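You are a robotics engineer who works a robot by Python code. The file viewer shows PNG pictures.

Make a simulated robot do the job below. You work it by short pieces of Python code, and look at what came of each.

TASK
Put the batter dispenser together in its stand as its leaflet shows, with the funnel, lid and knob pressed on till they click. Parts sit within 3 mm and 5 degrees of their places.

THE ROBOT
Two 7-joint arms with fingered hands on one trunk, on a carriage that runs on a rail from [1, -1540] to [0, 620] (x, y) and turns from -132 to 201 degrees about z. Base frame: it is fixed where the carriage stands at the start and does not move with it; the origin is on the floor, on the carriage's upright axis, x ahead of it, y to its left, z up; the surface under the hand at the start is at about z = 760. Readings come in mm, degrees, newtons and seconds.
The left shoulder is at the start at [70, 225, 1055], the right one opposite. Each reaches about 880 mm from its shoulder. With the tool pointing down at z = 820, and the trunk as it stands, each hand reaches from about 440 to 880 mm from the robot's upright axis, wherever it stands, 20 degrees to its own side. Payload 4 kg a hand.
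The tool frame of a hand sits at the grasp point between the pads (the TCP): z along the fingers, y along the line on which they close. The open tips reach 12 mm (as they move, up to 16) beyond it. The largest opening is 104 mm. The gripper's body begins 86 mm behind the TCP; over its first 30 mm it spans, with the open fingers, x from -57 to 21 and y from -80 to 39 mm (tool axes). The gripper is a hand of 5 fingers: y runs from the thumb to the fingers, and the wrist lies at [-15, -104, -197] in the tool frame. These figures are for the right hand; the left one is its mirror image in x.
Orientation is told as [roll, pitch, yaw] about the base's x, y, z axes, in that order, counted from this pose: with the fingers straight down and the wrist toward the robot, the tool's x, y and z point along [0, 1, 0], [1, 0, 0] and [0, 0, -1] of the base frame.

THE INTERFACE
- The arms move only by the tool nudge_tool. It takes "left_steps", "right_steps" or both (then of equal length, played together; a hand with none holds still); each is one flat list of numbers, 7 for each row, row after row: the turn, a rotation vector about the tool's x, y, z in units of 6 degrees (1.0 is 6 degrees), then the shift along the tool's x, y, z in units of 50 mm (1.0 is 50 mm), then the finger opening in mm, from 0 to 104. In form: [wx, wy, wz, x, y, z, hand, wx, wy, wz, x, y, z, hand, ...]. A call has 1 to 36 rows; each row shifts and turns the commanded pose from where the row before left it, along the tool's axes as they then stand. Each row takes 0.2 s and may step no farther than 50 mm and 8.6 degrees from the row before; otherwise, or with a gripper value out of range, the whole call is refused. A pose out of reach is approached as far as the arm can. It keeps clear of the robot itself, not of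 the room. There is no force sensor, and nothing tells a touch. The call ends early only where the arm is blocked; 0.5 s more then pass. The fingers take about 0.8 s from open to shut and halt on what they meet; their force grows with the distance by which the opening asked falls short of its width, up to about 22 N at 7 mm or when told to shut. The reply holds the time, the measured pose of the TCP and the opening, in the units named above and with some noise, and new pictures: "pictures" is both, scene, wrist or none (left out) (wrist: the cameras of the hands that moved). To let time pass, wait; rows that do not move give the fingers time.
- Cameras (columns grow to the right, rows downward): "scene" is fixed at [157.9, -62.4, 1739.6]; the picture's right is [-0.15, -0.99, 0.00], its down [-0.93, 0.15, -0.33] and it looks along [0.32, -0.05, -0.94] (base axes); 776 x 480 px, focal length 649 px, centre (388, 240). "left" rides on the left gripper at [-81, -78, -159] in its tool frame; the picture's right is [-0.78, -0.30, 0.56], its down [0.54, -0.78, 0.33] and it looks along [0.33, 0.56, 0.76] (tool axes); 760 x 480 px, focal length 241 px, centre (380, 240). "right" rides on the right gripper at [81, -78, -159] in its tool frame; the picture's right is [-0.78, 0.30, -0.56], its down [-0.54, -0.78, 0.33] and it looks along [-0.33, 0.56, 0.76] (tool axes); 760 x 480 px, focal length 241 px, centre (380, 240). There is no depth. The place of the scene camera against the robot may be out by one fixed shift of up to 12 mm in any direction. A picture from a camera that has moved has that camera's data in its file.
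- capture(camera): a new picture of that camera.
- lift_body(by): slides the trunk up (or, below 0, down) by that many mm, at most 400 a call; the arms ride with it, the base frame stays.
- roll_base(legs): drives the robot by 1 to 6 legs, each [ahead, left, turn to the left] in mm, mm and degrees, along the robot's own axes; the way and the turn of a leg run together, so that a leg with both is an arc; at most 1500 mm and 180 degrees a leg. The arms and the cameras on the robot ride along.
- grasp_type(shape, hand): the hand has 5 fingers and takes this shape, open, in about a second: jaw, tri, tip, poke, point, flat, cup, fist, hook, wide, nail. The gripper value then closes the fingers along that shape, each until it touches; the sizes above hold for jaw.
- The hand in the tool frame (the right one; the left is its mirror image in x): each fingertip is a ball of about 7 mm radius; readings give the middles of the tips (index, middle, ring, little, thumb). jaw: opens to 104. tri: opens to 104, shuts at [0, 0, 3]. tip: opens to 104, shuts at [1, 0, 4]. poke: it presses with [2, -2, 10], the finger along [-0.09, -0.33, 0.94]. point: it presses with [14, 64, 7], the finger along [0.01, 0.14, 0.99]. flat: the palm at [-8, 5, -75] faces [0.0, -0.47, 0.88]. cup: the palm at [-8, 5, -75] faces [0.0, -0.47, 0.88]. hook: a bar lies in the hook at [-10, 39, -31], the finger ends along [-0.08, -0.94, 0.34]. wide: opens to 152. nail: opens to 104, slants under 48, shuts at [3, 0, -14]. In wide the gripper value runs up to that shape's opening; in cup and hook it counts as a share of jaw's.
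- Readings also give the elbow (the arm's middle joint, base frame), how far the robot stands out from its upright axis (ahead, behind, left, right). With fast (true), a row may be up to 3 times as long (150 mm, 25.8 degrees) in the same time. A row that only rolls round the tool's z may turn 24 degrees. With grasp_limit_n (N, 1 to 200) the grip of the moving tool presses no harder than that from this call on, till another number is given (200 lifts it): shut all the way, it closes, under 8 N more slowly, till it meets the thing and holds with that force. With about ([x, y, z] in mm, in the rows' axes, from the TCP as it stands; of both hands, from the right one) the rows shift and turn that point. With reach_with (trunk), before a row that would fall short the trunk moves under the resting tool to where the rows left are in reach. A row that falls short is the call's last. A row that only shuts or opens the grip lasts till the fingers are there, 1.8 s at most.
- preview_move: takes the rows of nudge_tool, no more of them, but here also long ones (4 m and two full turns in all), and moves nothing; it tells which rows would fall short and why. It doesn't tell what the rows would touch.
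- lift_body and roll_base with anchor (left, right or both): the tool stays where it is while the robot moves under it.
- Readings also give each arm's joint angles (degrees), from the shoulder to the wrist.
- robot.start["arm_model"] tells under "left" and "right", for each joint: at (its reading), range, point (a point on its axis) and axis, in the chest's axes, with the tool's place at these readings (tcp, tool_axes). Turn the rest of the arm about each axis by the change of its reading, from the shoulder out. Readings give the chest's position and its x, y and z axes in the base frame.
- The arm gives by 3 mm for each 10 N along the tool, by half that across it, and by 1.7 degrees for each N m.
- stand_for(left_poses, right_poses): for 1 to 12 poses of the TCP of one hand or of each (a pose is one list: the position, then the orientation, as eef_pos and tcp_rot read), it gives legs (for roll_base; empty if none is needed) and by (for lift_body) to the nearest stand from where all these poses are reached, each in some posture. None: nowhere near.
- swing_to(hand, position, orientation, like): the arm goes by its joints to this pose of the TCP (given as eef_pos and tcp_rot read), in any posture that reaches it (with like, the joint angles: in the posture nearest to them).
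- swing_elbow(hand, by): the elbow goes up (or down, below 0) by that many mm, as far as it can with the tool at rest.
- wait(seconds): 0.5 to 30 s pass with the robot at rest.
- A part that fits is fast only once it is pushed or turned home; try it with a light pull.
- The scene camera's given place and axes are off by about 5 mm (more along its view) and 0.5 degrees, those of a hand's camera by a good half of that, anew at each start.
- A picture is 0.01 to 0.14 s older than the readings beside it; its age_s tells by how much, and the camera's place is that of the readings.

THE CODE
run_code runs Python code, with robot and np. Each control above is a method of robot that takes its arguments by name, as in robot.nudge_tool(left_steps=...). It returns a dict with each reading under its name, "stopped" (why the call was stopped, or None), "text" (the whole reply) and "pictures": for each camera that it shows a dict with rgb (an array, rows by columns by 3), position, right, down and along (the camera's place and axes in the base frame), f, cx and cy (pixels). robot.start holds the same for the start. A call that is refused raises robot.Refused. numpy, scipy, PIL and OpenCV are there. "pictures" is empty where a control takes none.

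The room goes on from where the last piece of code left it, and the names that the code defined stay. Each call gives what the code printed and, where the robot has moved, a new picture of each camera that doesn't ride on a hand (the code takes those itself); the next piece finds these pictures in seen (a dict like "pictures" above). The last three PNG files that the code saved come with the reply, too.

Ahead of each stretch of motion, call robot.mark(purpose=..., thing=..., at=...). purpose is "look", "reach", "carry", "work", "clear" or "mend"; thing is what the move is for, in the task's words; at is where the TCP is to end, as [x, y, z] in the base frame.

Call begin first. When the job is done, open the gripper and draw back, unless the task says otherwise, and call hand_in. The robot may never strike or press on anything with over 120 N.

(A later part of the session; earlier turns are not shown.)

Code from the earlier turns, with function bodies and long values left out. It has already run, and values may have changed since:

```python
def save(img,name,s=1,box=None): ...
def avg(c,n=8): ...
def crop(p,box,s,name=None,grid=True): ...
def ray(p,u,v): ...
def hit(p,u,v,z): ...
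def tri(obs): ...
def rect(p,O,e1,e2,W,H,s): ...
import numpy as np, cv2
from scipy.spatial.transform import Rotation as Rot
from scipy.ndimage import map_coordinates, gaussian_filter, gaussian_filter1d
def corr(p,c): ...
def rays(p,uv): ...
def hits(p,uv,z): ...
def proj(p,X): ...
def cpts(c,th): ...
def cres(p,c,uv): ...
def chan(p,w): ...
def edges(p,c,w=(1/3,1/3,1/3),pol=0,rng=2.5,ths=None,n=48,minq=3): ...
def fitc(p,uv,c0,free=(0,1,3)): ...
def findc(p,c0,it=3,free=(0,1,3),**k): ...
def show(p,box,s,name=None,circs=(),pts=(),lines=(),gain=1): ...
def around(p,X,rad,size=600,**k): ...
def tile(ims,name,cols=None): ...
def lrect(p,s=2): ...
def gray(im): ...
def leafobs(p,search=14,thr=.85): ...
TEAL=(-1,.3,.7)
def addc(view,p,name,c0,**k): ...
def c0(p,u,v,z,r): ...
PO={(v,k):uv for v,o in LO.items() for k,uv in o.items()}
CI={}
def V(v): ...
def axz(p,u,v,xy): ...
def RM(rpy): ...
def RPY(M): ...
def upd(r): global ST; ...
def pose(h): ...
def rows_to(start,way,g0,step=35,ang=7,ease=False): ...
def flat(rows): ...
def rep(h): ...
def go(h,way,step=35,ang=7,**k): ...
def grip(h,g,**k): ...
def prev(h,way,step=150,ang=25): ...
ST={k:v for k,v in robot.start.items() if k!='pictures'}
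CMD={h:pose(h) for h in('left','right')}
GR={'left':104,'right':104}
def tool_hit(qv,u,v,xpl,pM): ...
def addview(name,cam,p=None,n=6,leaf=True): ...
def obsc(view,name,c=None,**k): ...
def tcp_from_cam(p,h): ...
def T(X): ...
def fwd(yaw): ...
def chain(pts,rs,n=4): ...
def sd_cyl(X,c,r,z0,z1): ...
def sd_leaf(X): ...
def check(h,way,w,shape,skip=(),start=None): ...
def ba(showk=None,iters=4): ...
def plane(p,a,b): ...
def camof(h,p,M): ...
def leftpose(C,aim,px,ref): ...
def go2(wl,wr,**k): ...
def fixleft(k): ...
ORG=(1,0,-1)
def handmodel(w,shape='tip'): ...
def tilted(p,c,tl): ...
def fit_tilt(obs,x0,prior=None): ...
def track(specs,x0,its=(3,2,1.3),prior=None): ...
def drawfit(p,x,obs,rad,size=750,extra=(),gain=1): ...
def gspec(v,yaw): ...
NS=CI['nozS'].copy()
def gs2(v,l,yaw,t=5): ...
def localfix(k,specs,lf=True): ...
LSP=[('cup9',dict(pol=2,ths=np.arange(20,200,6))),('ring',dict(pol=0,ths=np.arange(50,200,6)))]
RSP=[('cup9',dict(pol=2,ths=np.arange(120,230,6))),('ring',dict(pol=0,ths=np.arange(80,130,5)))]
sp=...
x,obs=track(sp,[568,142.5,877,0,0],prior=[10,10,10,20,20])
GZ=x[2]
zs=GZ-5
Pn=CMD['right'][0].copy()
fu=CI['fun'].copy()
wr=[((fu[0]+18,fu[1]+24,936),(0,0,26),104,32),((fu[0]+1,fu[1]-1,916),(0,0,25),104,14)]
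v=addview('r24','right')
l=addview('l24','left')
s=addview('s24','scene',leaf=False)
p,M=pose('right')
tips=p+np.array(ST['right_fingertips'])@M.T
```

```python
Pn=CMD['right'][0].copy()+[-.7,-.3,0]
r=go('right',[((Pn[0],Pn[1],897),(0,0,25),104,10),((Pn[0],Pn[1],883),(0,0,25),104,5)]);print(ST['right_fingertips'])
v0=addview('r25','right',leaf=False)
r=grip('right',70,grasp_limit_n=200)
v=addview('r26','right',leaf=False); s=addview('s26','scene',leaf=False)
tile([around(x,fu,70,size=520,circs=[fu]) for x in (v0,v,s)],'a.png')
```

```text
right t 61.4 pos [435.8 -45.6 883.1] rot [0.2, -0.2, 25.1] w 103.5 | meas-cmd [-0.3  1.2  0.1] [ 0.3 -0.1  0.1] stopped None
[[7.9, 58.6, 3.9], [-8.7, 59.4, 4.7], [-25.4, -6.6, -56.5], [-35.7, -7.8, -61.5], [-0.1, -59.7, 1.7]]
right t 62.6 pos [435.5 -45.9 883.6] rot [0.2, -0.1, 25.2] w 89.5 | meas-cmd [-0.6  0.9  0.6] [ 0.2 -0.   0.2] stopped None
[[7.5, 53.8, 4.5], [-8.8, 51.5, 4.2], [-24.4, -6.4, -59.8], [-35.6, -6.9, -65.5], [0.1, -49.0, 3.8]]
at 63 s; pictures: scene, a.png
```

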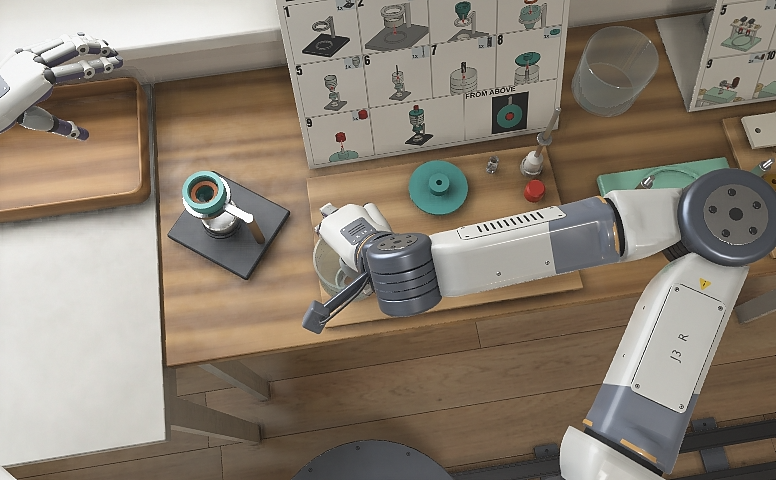

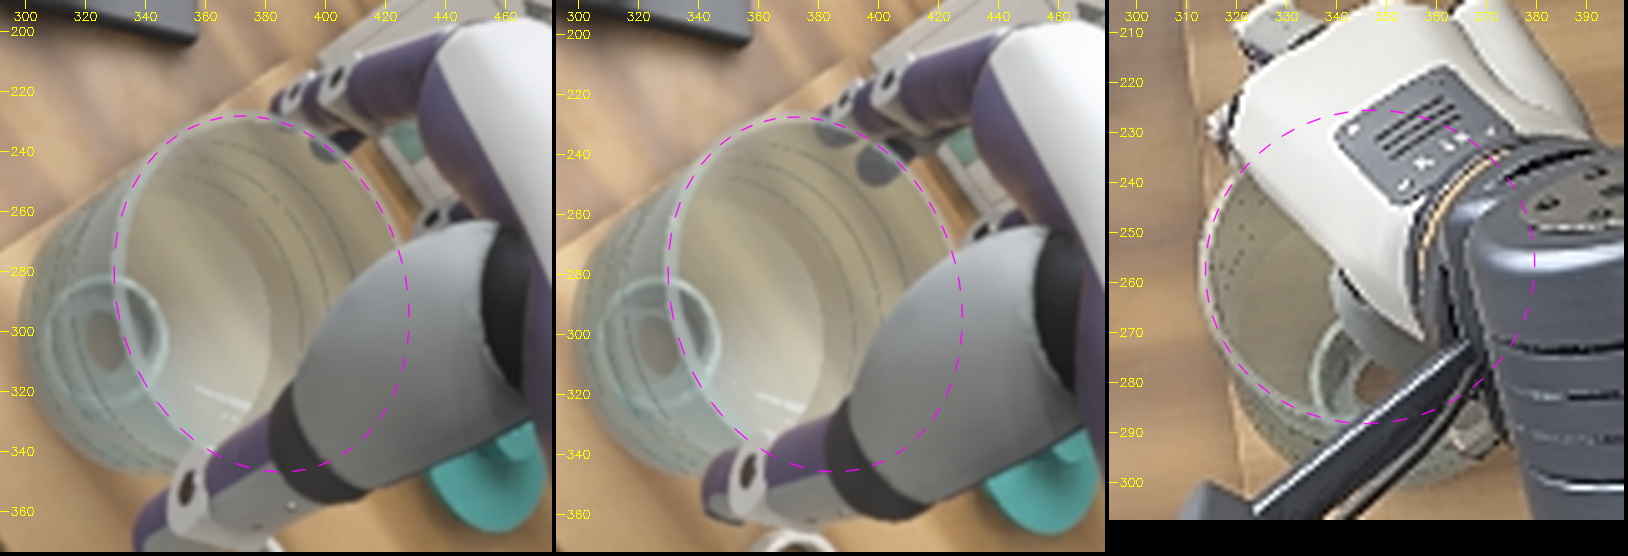

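```python
robot.mark(purpose='carry',thing='funnel',at=[568,142,990])
Pn=CMD['right'][0].copy()
wr=[(Pn+[0,0,10],(0,0,25),None,5),(Pn+[0,0,45],(0,0,25),None,13),((448,-28,985),(0,0,26),None,24),((505,52,1026),(0,0,29),None,28),((560,130,1026),(0,0,32),None,26),((568,140.5,1016),(0,0,32),None,9)]
prev('right',wr)
r=go('right',wr); print(ST['right_fingertips'],ST['right_joint angles'],ST['right_elbow'])
avg('right',2)
v=addview('r27','right'); l=addview('l27','left')
l=localfix('l27',LSP)
cs=[[*NS[:2],1026.5,46],[*NS[:2],903,19.5],NS]
tile([around(v,[*NS[:2],970],110,size=750,circs=cs),show(l,(440,60,700,370),3,circs=cs)],'a.png')
```

```text
every row is in reach
right fingertips at the last pose, as now bent (base frame): [[609.0, 177.0, 1012.0], [616.0, 161.0, 1012.0], [574.0, 117.0, 1076.0], [581.0, 107.0, 1082.0], [526.0, 115.0, 1013.0]]
right t 66.8 pos [ 566.1  142.  1014.7] rot [0.2, -0.1, 31.9] w 89.6 | meas-cmd [-1.9  1.5 -1.3] [ 0.2  0.  -0.1] stopped None
[[8.3, 56.9, 4.3], [-8.8, 51.5, 4.2], [-26.2, -4.3, -64.9], [-37.4, -5.6, -70.4], [0.8, -47.8, 3.3]] [109.4, 4.1, -88.2, 78.5, -97.8, 70.2, -132.9] [390.7, -230.0, 1167.2]
r27 leaf 10
l27 leaf 9
l27 [ 0.69  0.68 -0.4   0.06 -0.08 -0.02] 0.23 [30, 21]
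at 67 s; pictures: scene, a.png
```

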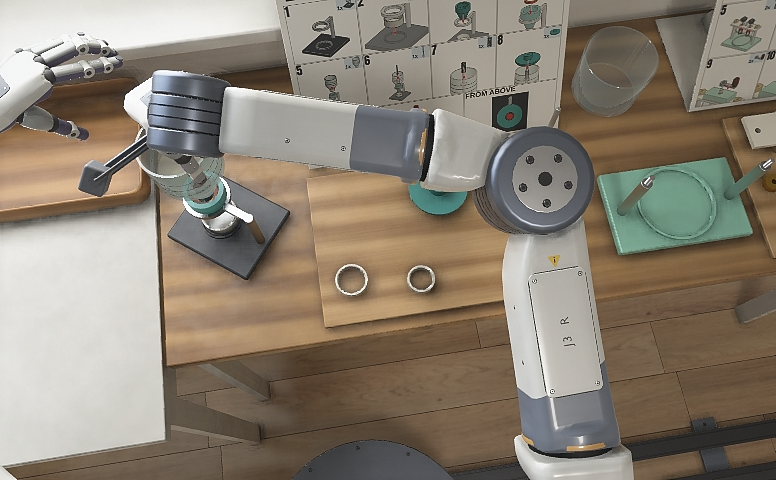

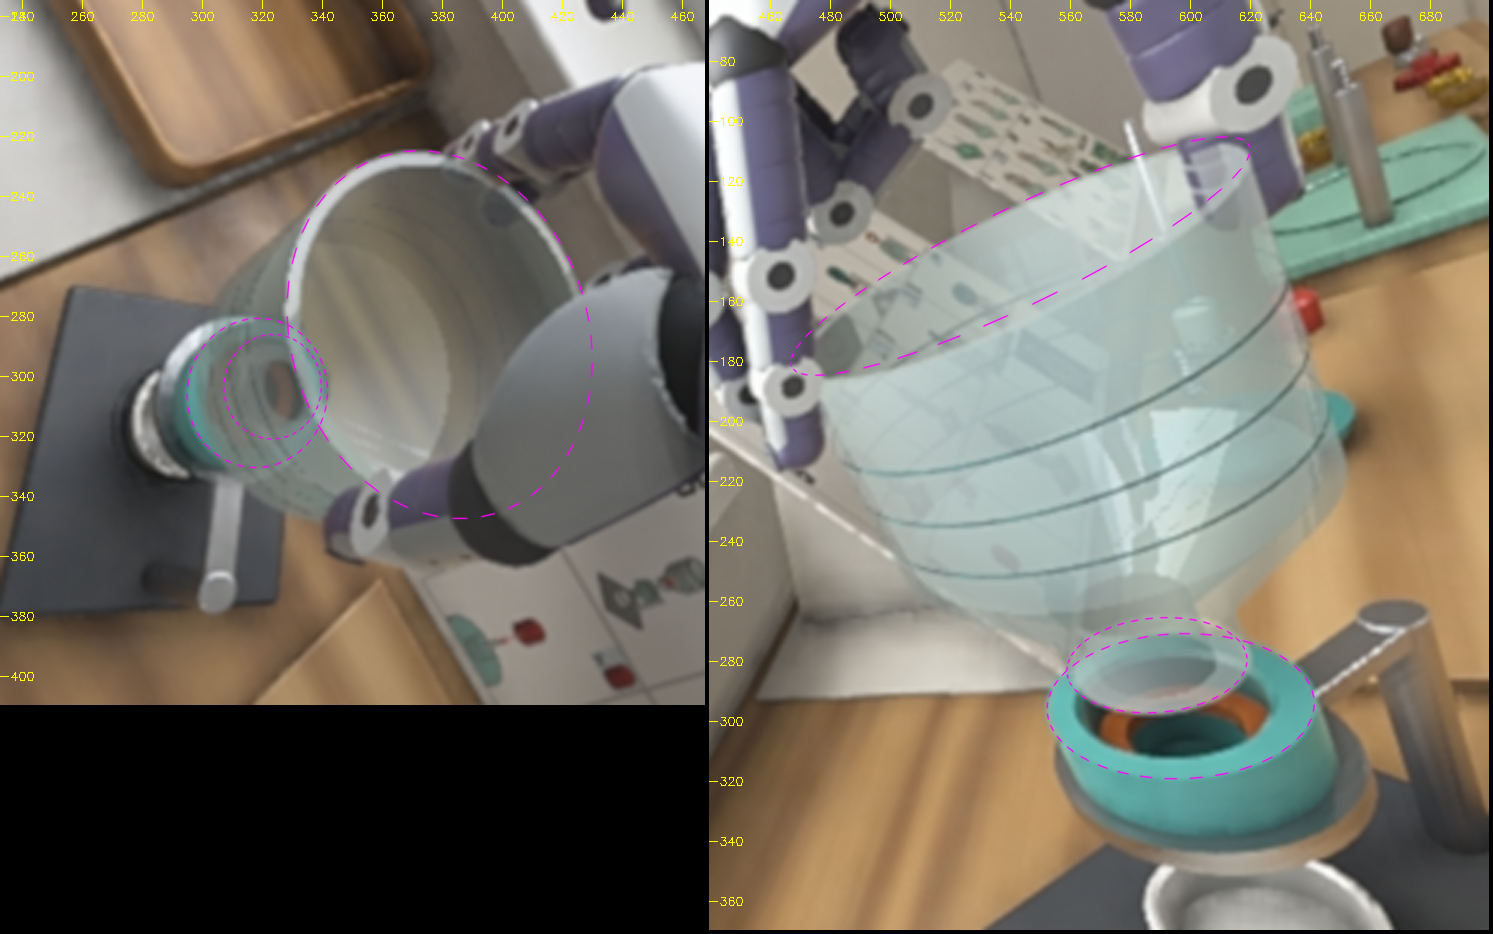

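```python
q=V('r11'); fu=CI['fun']
th=np.radians(np.arange(200,300,5))
prof=[]
for dz in np.arange(10,80,.5):
    uv=proj(q,cpts([fu[0],fu[1],fu[2]-dz,46],th)); prof.append(map_coordinates(chan(q,(1/3,)*3),[uv[:,1],uv[:,0]],order=1).mean())
prof=np.array(prof); g=gaussian_filter1d(prof,1.5,order=2); dzs=np.arange(10,80,.5)
print([(dzs[i],round(g[i],2)) for i in range(1,len(g)-1) if g[i]>g[i-1] and g[i]>g[i+1] and g[i]>.4])
q=l; th=np.radians(np.arange(70,140,4)); prof=[]
for dz in dzs:
    uv=proj(q,cpts([NS[0],NS[1],1025.5-dz,46],th)); prof.append(map_coordinates(chan(q,(1/3,)*3),[uv[:,1],uv[:,0]],order=1).mean())
g=gaussian_filter1d(np.array(prof),1.5,order=2)
print([(dzs[i],round(g[i],2)) for i in range(1,len(g)-1) if g[i]>g[i-1] and g[i]>g[i+1] and g[i]>.4])
show(l,(530,235,660,330),10,'a.png',gain=1.2)
show(v,(270,265,360,345),12,'b.png',gain=1.3);
```

```text
[(np.float64(23.5), np.float64(0.62)), (np.float64(38.0), np.float64(0.43)), (np.float64(53.0), np.float64(0.49))]
[(np.float64(26.0), np.float64(6.01)), (np.float64(41.0), np.float64(7.11)), (np.float64(55.5), np.float64(5.73)), (np.float64(68.0), np.float64(0.93))]
at 67 s; pictures: a.png, b.png
```

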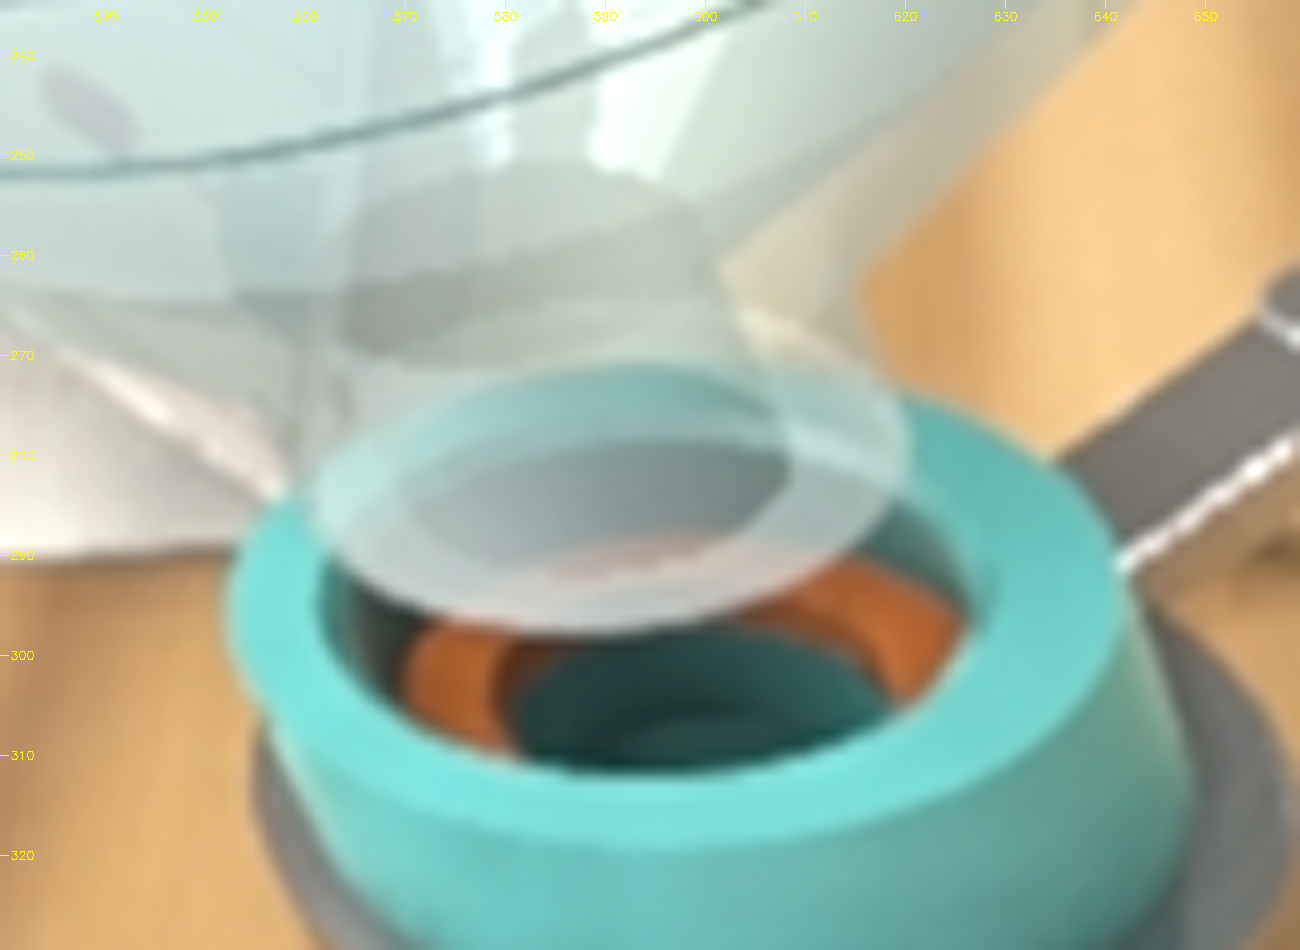

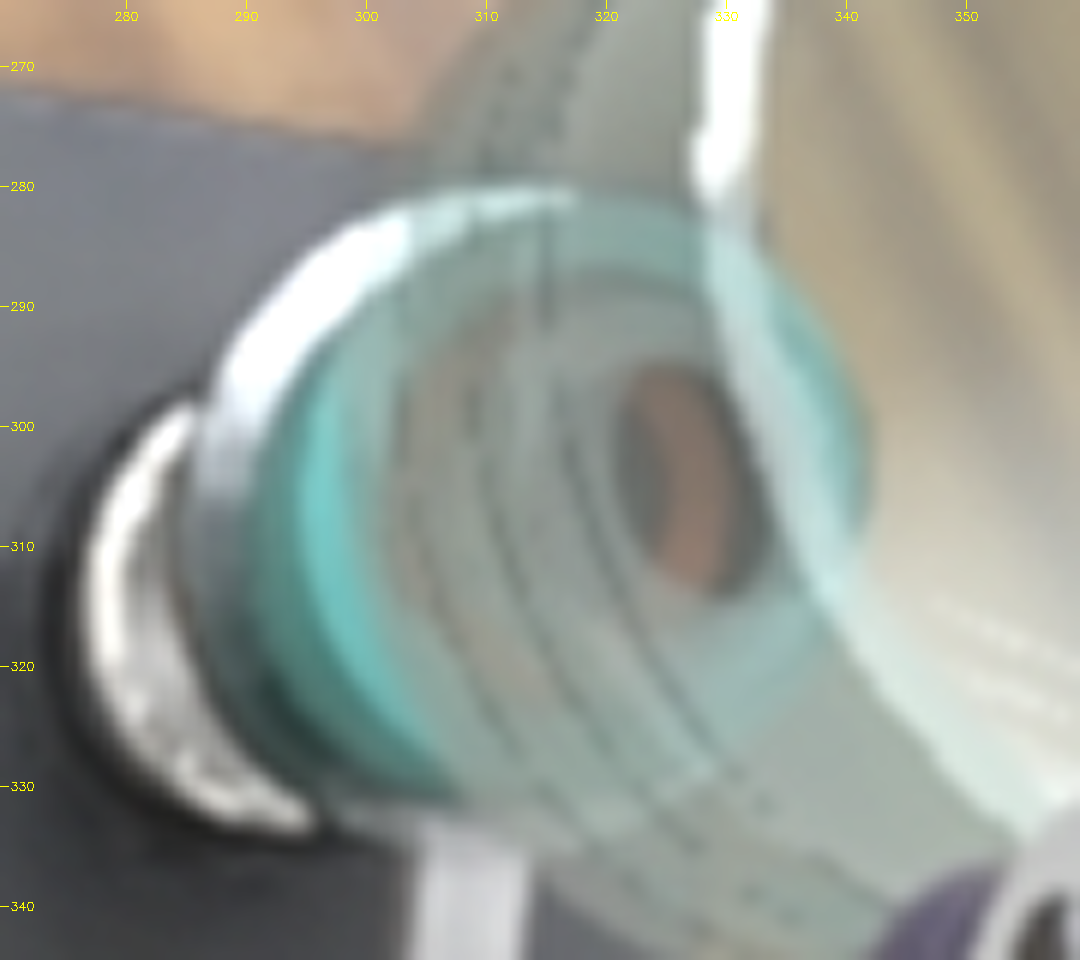

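```python
PO['r27','post']=np.array([305,372.5])
v=localfix('r27',[('cup9',dict(pol=2,ths=np.arange(130,215,6))),('nozS',dict(w=TEAL,pol=-1,ths=np.r_[np.arange(-40,10,6)])),('ring',dict(pol=-1,ths=np.arange(80,130,5)))])
l=localfix('l27',LSP+[('nozS',dict(w=TEAL,pol=-1,ths=np.r_[np.arange(-165,-135,5),np.arange(0,35,5)]))])
def fspec(v,l,yaw,neck=True,dm=0):
    s=[(v,0,44.5,dict(pol=2,ths=yaw+np.r_[np.arange(20,160,6),np.arange(280,340,6)]))]+[(l,-d-dm,46,dict(pol=-2,ths=np.arange(45,165,5))) for d in(25,39.8,54.6)]
    if neck: s.append((l,-124,19.5,dict(pol=-1,ths=np.arange(30,170,8))))
    return s
x,obs=track(fspec(v,l,32),[567.5,142,1025,0,0],prior=[10,10,10,10,10])
def axis_at(x,dz): return x[:3]+Rot.from_rotvec(np.radians([x[3],x[4],0])).apply([0,0,dz])
print(axis_at(x,-124),NS,CI['nozSi'])
tile([drawfit(v,x,obs,85,extra=[(-124,12.5),(-108,12.5)]),around(tilted(l,x[:3],x[3:]),[*x[:2],965],75,size=750,circs=[[x[0],x[1],x[2]+o[1],o[2]] for o in obs]+[[x[0],x[1],x[2],46]],pts=[o[3] for o in obs[1:]])],'a.png')
```

```text
r27 [ 0.07 -0.12 -0.19  0.09 -0.03 -0.06] 0.22 [15, 9, 10]
l27 [ 0.63  0.83 -0.24  0.06 -0.06 -0.05] 0.22 [30, 21, 13]
fit [ 568.6  143.2 1025.2   -1.2    0.3] 0.13 [29, 24, 24, 24, 18]
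[568.06818746 140.59233669 901.24774787] [568.27869734 142.04670955 888.95507412  28.81757964] [567.97098377 142.45563637 888.56215706  21.00625504]
at 67 s; pictures: a.png
```

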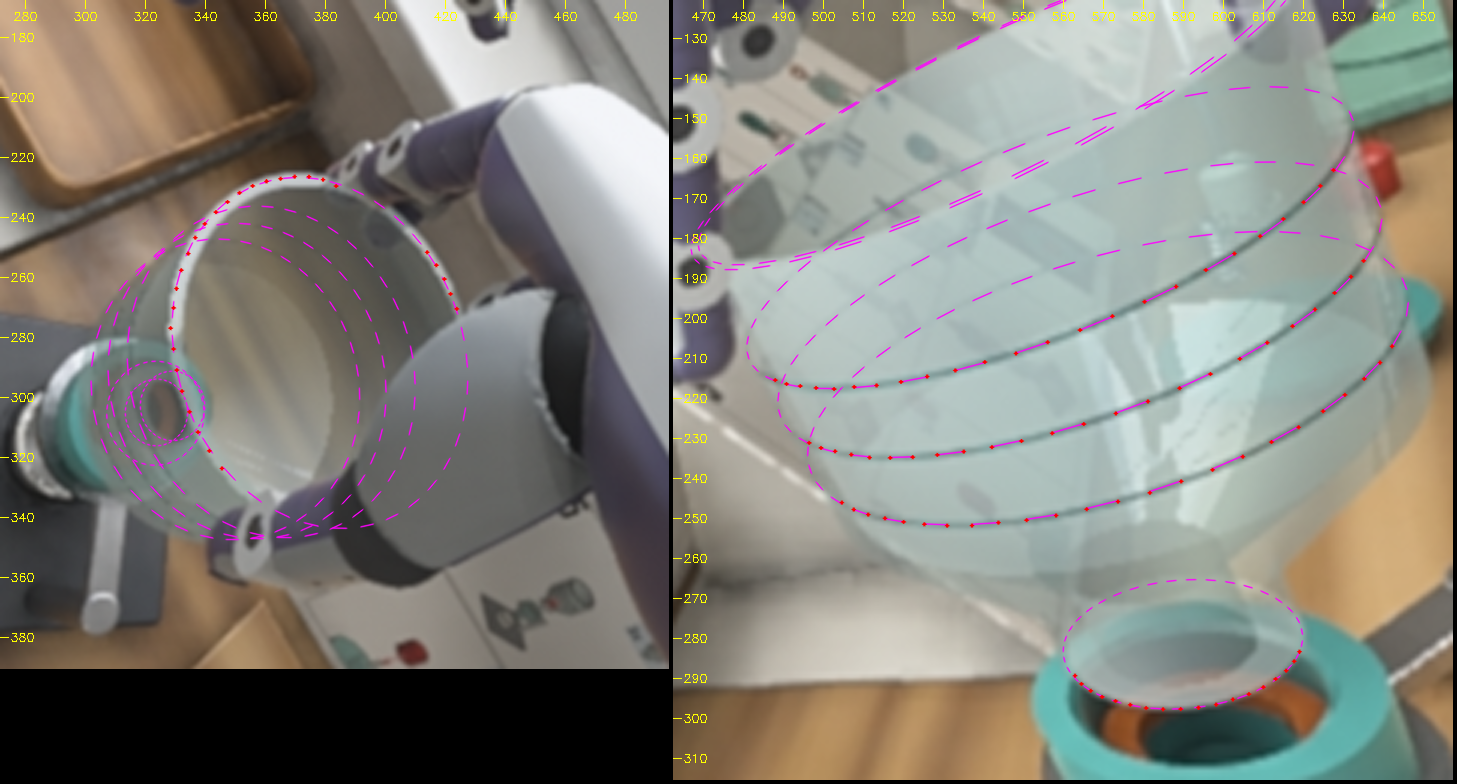

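```python
sp=fspec(v,l,32)+[(v,-124,12.5,dict(pol=1,ths=np.r_[np.arange(-100,-40,8),np.arange(30,75,8)])),(v,-106,12.5,dict(pol=1,ths=np.arange(110,230,8)))]
x2,obs2=track(sp,x,its=(1.5,1.2),prior=[10,10,10,10,10]);print(axis_at(x2,-124))
ims=[]
for xx in (x,x2):
    ims.append(around(tilted(v,xx[:3],xx[3:]),[*xx[:2],905],32,size=750,gain=1.3,circs=[[xx[0],xx[1],xx[2]-124,12.5],[xx[0],xx[1],xx[2]-106,12.5]],pts=[o[3] for o in obs2[-2:]]))
tile(ims,'a.png')
```

```text
fit [ 568.7  143.1 1025.2   -1.4    0.1] 0.3 [29, 24, 24, 24, 18, 14, 10]
[568.38260187 140.12764478 901.18615099]
at 67 s; pictures: a.png
```

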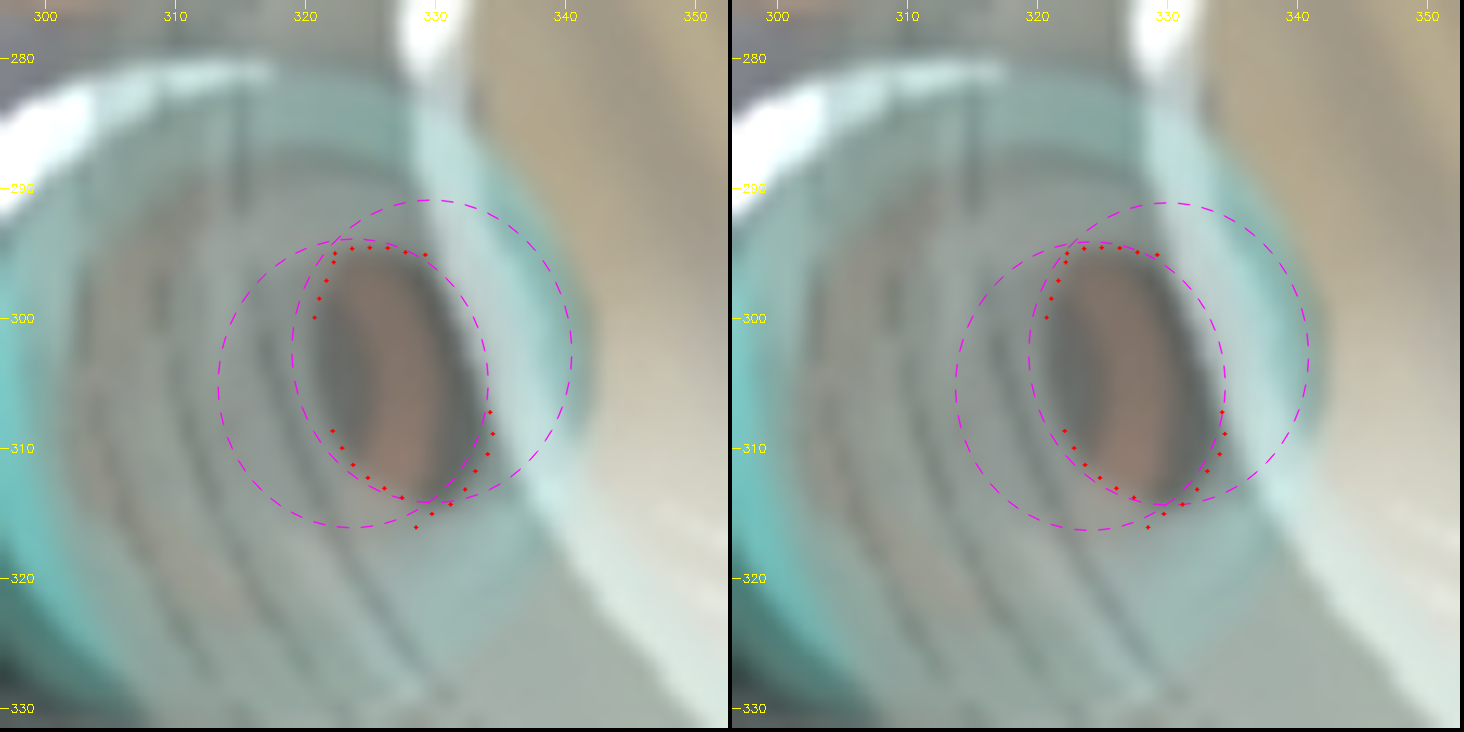

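```python
Mf=Rot.from_rotvec(np.radians([1.2,-.2,0])).as_matrix()@CMD['right'][1]
Pn=CMD['right'][0].copy()+[-.6,-.6,0]
r=go('right',[(Pn+[0,0,-10.5],Mf,None,4)])
avg('right',2)
def look_f(n,x0,neck=True):
    v=addview('r%d'%n,'right'); l=addview('l%d'%n,'left'); PO['l%d'%n,'post']=PO['l11','post']
    v=localfix('r%d'%n,[('cup9',dict(pol=2,ths=np.arange(130,215,6))),('ring',dict(pol=-1,ths=np.arange(90,130,5)))])
    l=localfix('l%d'%n,LSP)
    x,obs=track(fspec(v,l,32,neck),x0,prior=[10,10,10,10,10]); print('neck',axis_at(x,-124).round(1))
    tile([drawfit(v,x,obs,85,extra=[(-124,12.5),(-106,12.5)]),around(tilted(l,x[:3],x[3:]),[*x[:2],x[2]-75],80,size=750,circs=[[x[0],x[1],x[2]+o[1],o[2]] for o in obs],pts=[o[3] for o in obs[1:]])],'a.png')
    return x,v,l
x,v,l=look_f(28,[568,142.3,1015,0,0])
show(l,(545,255,655,340),10,'b.png');
```

```text
right t 67.8 pos [ 567.2  141.2 1005.9] rot [0.9, -0.8, 31.8] w 89.1 | meas-cmd [-0.2  1.3  0.4] [-0.  -0.  -0.2] stopped None
r28 leaf 10
l28 leaf 8
r28 [ 0.17  0.31  0.28  0.08 -0.06 -0.02] 0.2 [15, 8]
l28 [ 0.79  0.52 -0.27  0.07 -0.06  0.02] 0.22 [30, 19]
fit [ 567.5  141.4 1015.3   -0.1   -0. ] 0.18 [28, 24, 24, 24, 18]
neck [567.6 141.2 891.3]
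at 68 s; pictures: scene, a.png, b.png
```

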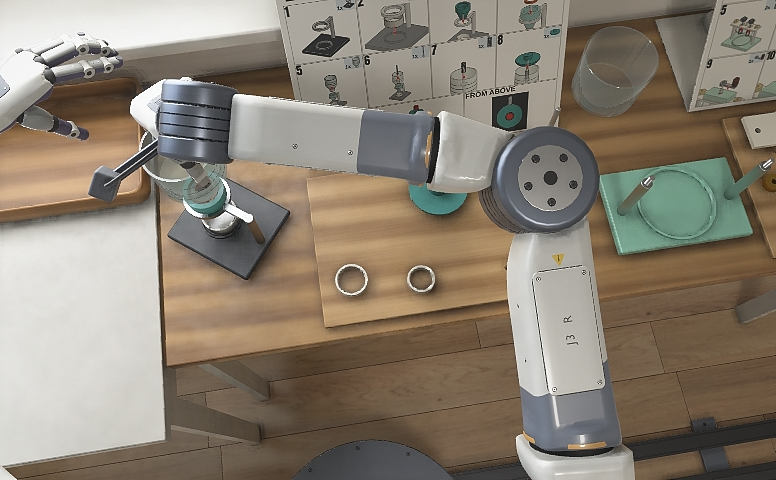

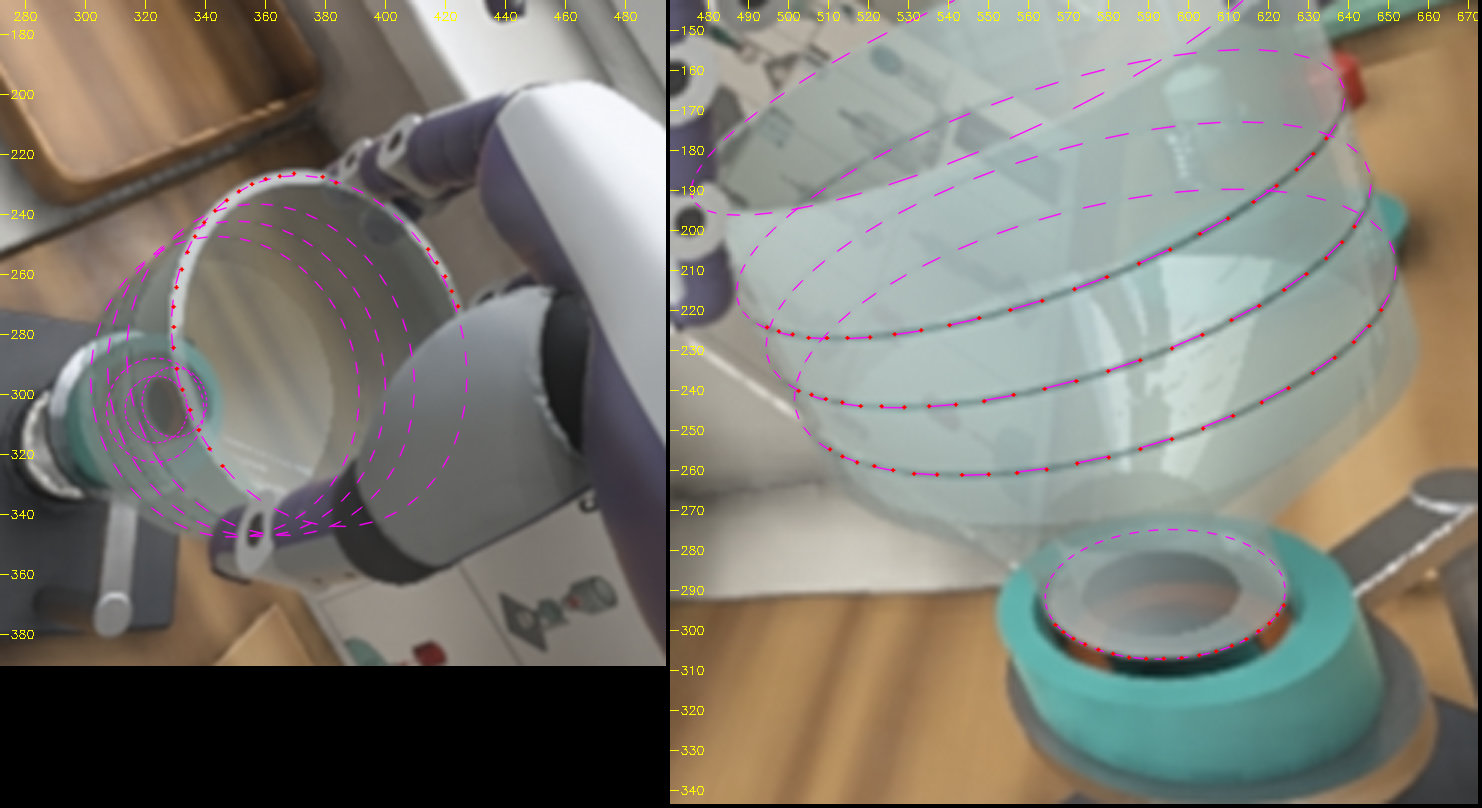

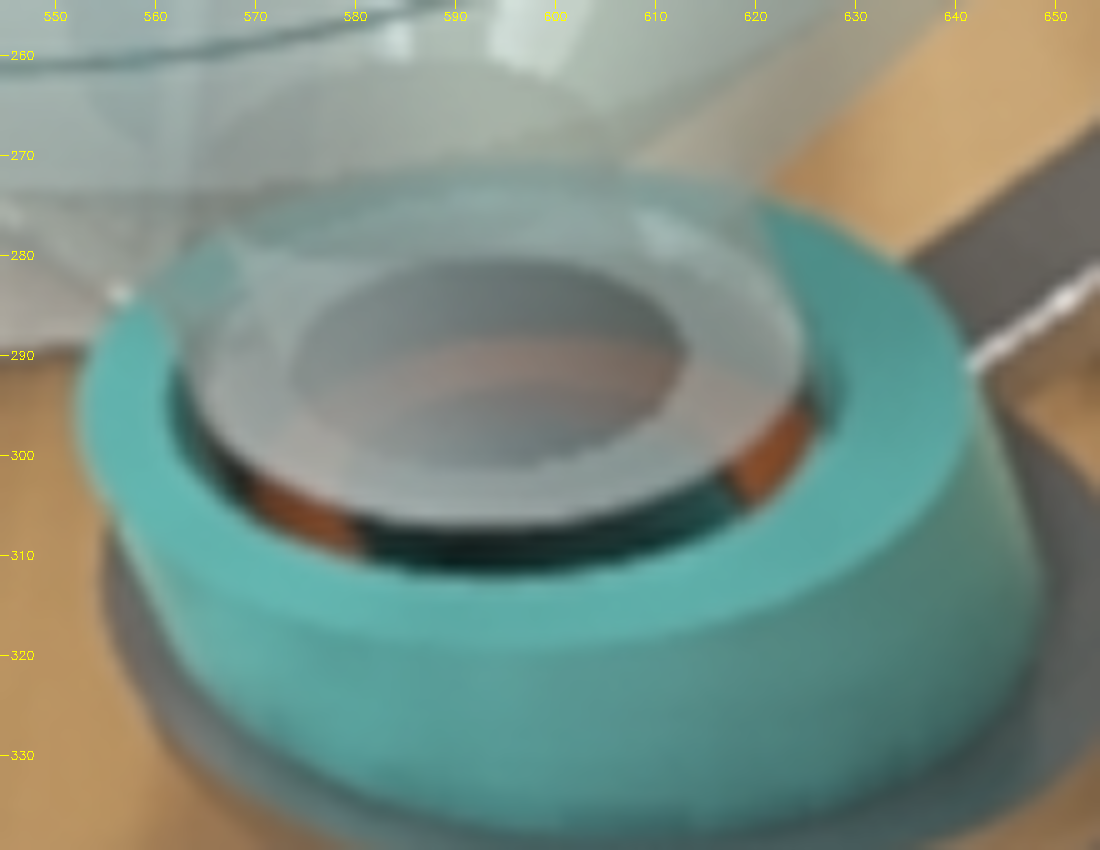

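```python
Pn=CMD['right'][0].copy()+[.4,1.0,0]
r=go('right',[(Pn+[0,0,-1],Mf,None),(Pn+[0,0,-14],Mf,None,2.6)]);print(ST['right_fingertips'])
avg('right',2)
x,v,l=look_f(29,[568,142.3,1002,0,0],neck=False)
show(l,(545,255,655,340),10,'b.png');
```

```text
right t 69.2 pos [566.5 141.4 992.7] rot [0.9, -0.8, 31.9] w 88.4 | meas-cmd [-1.3  0.5  1.2] [-0.  -0.  -0.1] stopped None
[[8.6, 53.9, 4.0], [-8.8, 51.5, 4.2], [-26.2, -4.3, -64.9], [-37.4, -5.6, -70.4], [0.7, -48.1, 2.6]]
r29 leaf 10
l29 leaf 10
r29 [ 0.12  0.68  0.07  0.02 -0.09 -0.05] 0.17 [15, 8]
l29 [ 0.69  0.51 -0.22  0.06 -0.05  0.01] 0.21 [30, 18]
fit [ 568.6  143.1 1003.5    0.3    0. ] 0.17 [29, 24, 24, 24]
neck [568.6 143.8 879.5]
at 69 s; pictures: scene, a.png, b.png
```

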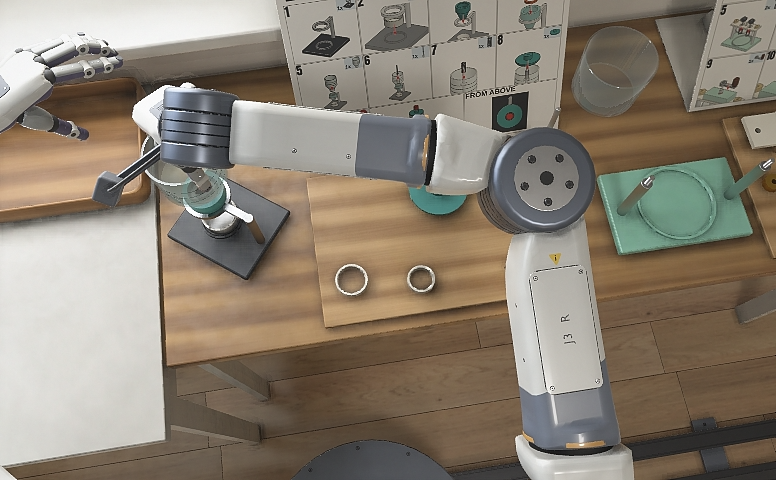

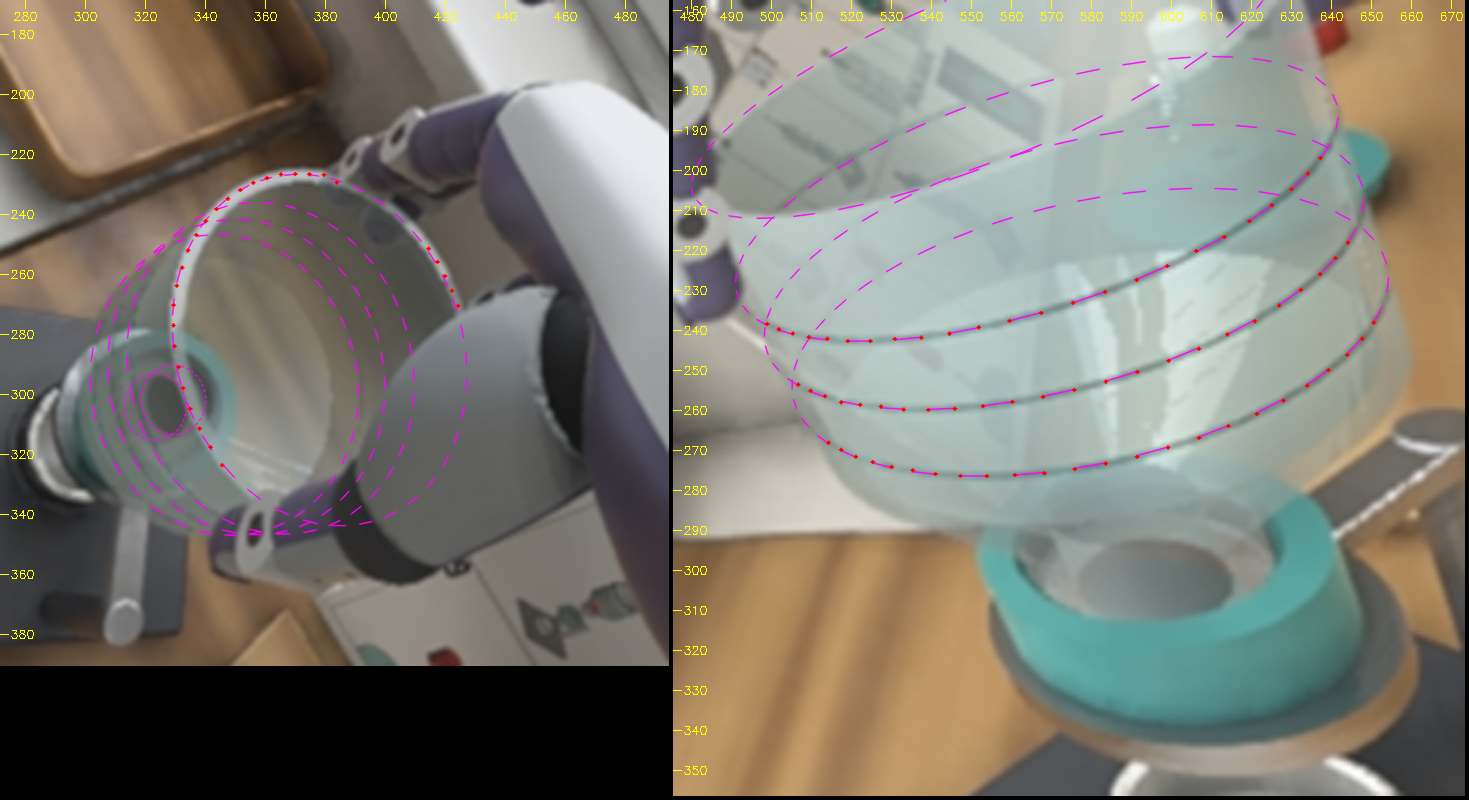

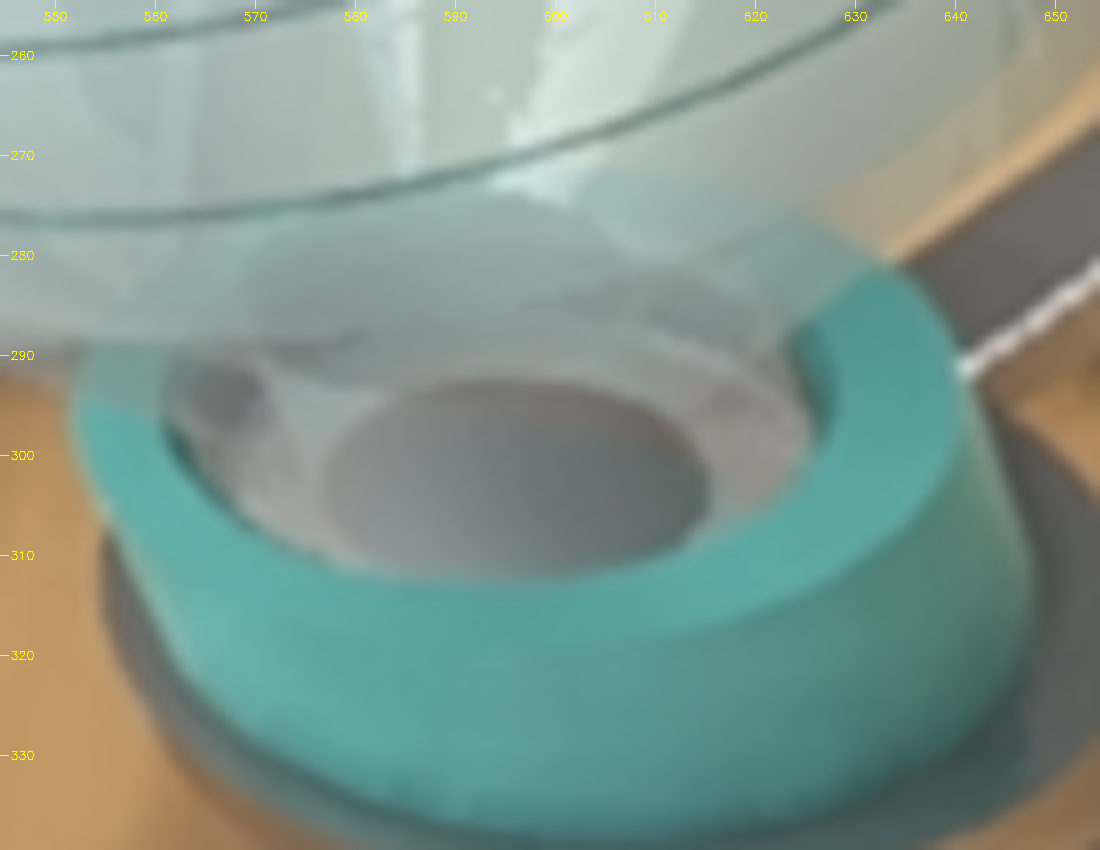

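```python
robot.mark(purpose='work',thing='funnel',at=[568,142,989])
Pn=CMD['right'][0].copy()
r=go('right',[(Pn+[0,0,-7],Mf,None,1.8)]);print(ST['right_fingertips'])
avg('right',2)
x,v,l=look_f(30,[568.5,143,1001.5,0,0],neck=False)
show(l,(545,255,655,340),10,'b.png');
```

```text
right t 70.2 pos [567.  141.3 991.9] rot [1.0, -1.1, 31.9] w 87.8 | meas-cmd [-0.8  0.4  7.4] [ 0.2 -0.2 -0.1] stopped None
[[8.6, 53.9, 4.0], [-8.8, 51.5, 4.2], [-26.2, -4.3, -64.9], [-37.4, -5.6, -70.4], [0.3, -48.0, 2.4]]
r30 leaf 10
l30 leaf 12
r30 [ 0.31  1.45 -0.05 -0.01 -0.11 -0.06] 0.2 [15, 8]
l30 [ 0.83  0.46  0.53 -0.   -0.14 -0.03] 0.24 [30, 17]
fit [ 567.9  142.3 1002.1    0.4   -0.2] 0.21 [29, 24, 24, 24]
neck [568.4 143.2 878.1]
at 70 s; pictures: scene, a.png, b.png
```

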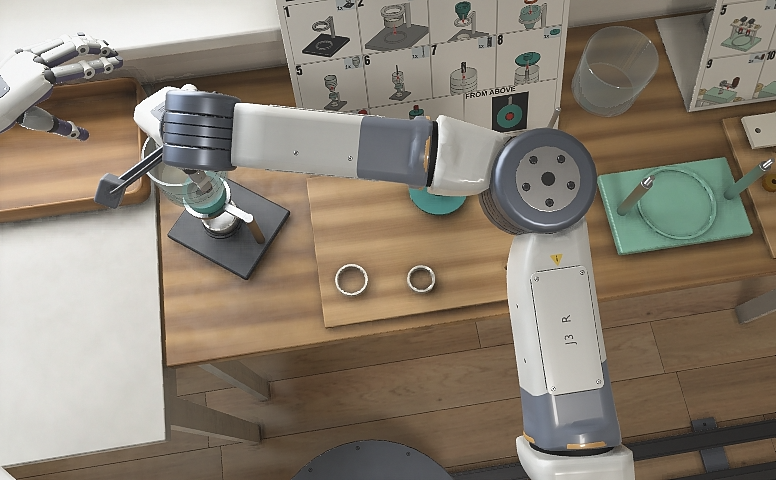

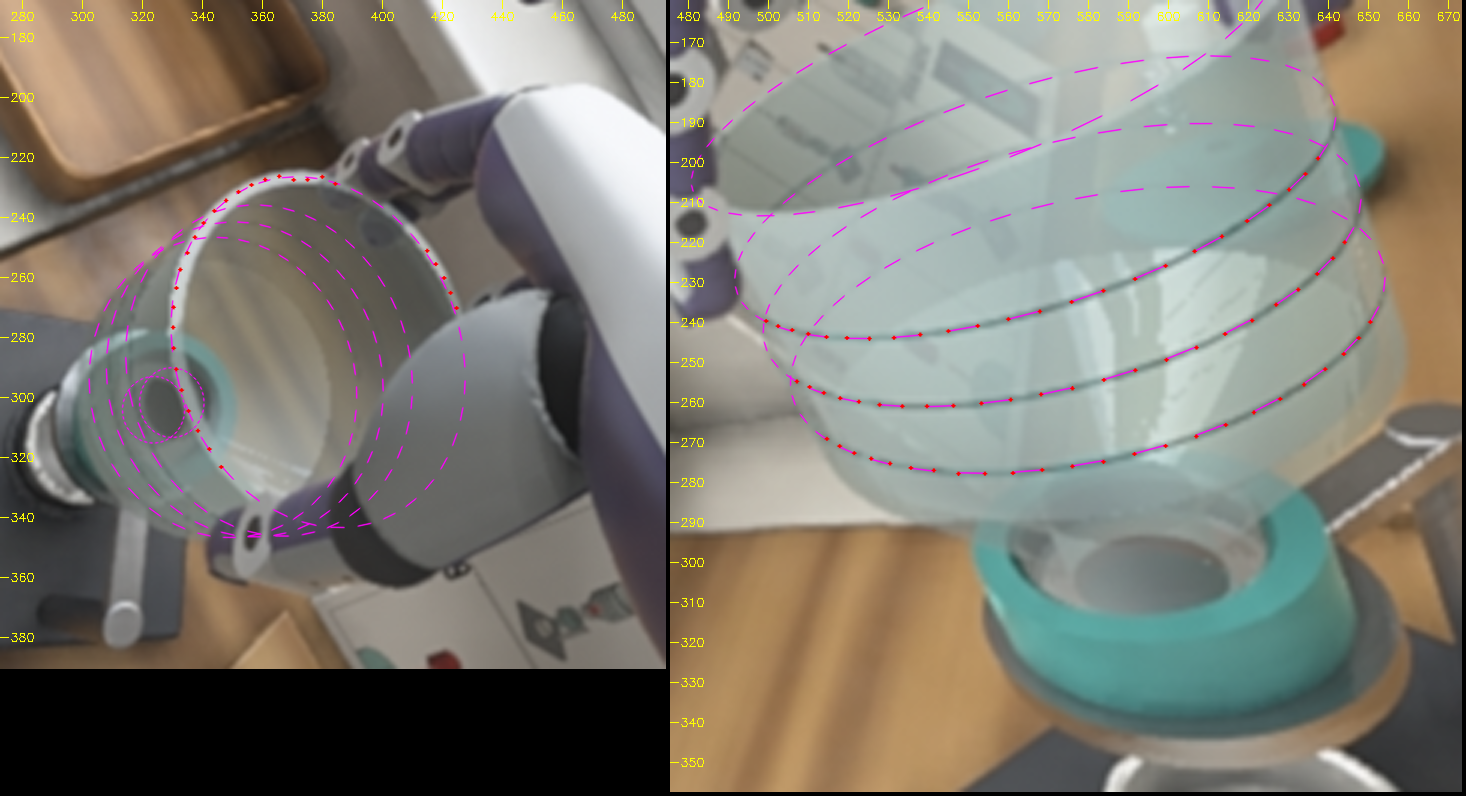

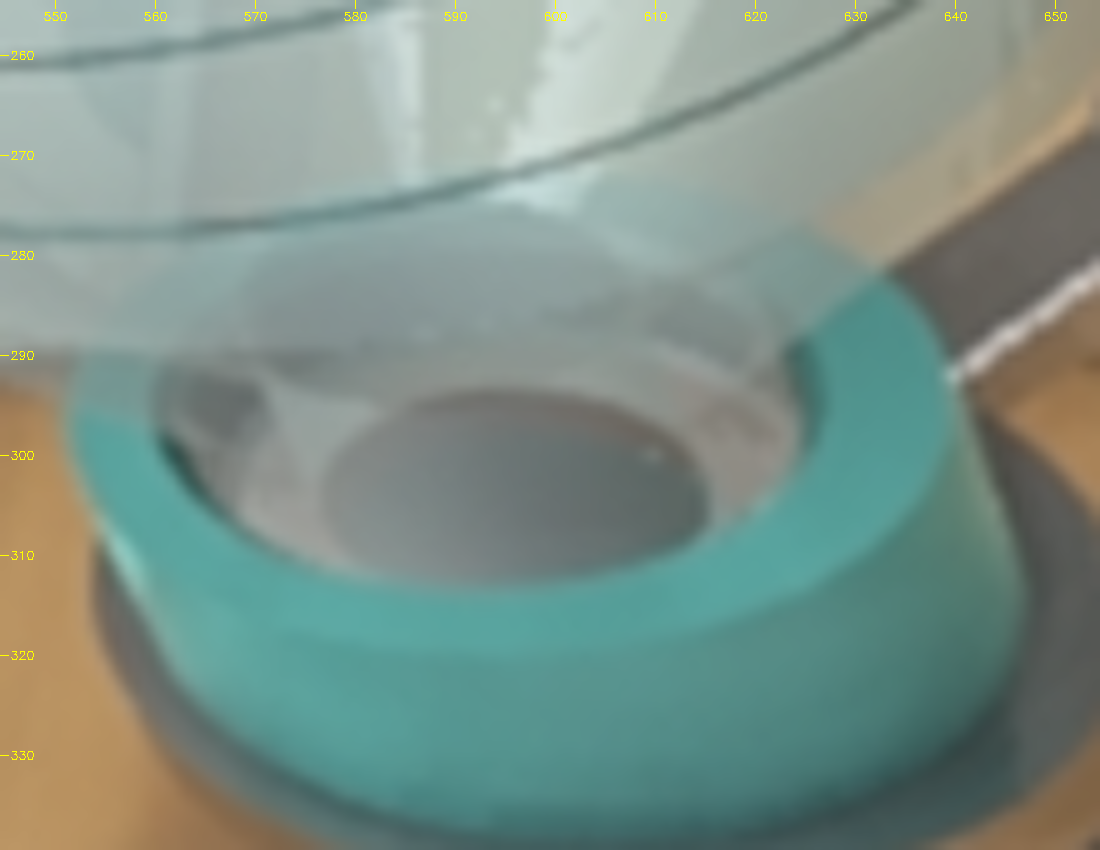

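```python
Pn=CMD['right'][0].copy()
r=go('right',[(Pn+[0,0,-4],Mf,None,2)]);print(ST['right_fingertips'])
avg('right',2)
x,v,l=look_f(31,[568.5,143,1001.5,0,0],neck=False)
tile([show(V(k),(545,255,655,340),7) for k in('l30','l31')],'b.png')
```

```text
right t 71.1 pos [567.2 141.4 991.5] rot [1.0, -1.2, 31.8] w 87.5 | meas-cmd [-0.6  0.5 11. ] [ 0.3 -0.3 -0.2] stopped None
[[8.6, 53.9, 4.0], [-8.8, 51.5, 4.2], [-26.2, -4.3, -64.9], [-37.4, -5.6, -70.4], [0.3, -48.0, 2.4]]
r31 leaf 10
l31 leaf 11
r31 [ 0.28  1.36  0.08 -0.   -0.06  0.  ] 0.19 [15, 8]
l31 [ 0.02  0.98 -0.33  0.1  -0.05  0.02] 0.28 [30, 18]
fit [ 567.9  142.5 1002.1    0.3    0. ] 0.26 [26, 24, 24, 24]
neck [567.9 143.2 878.1]
at 71 s; pictures: scene, a.png, b.png
```

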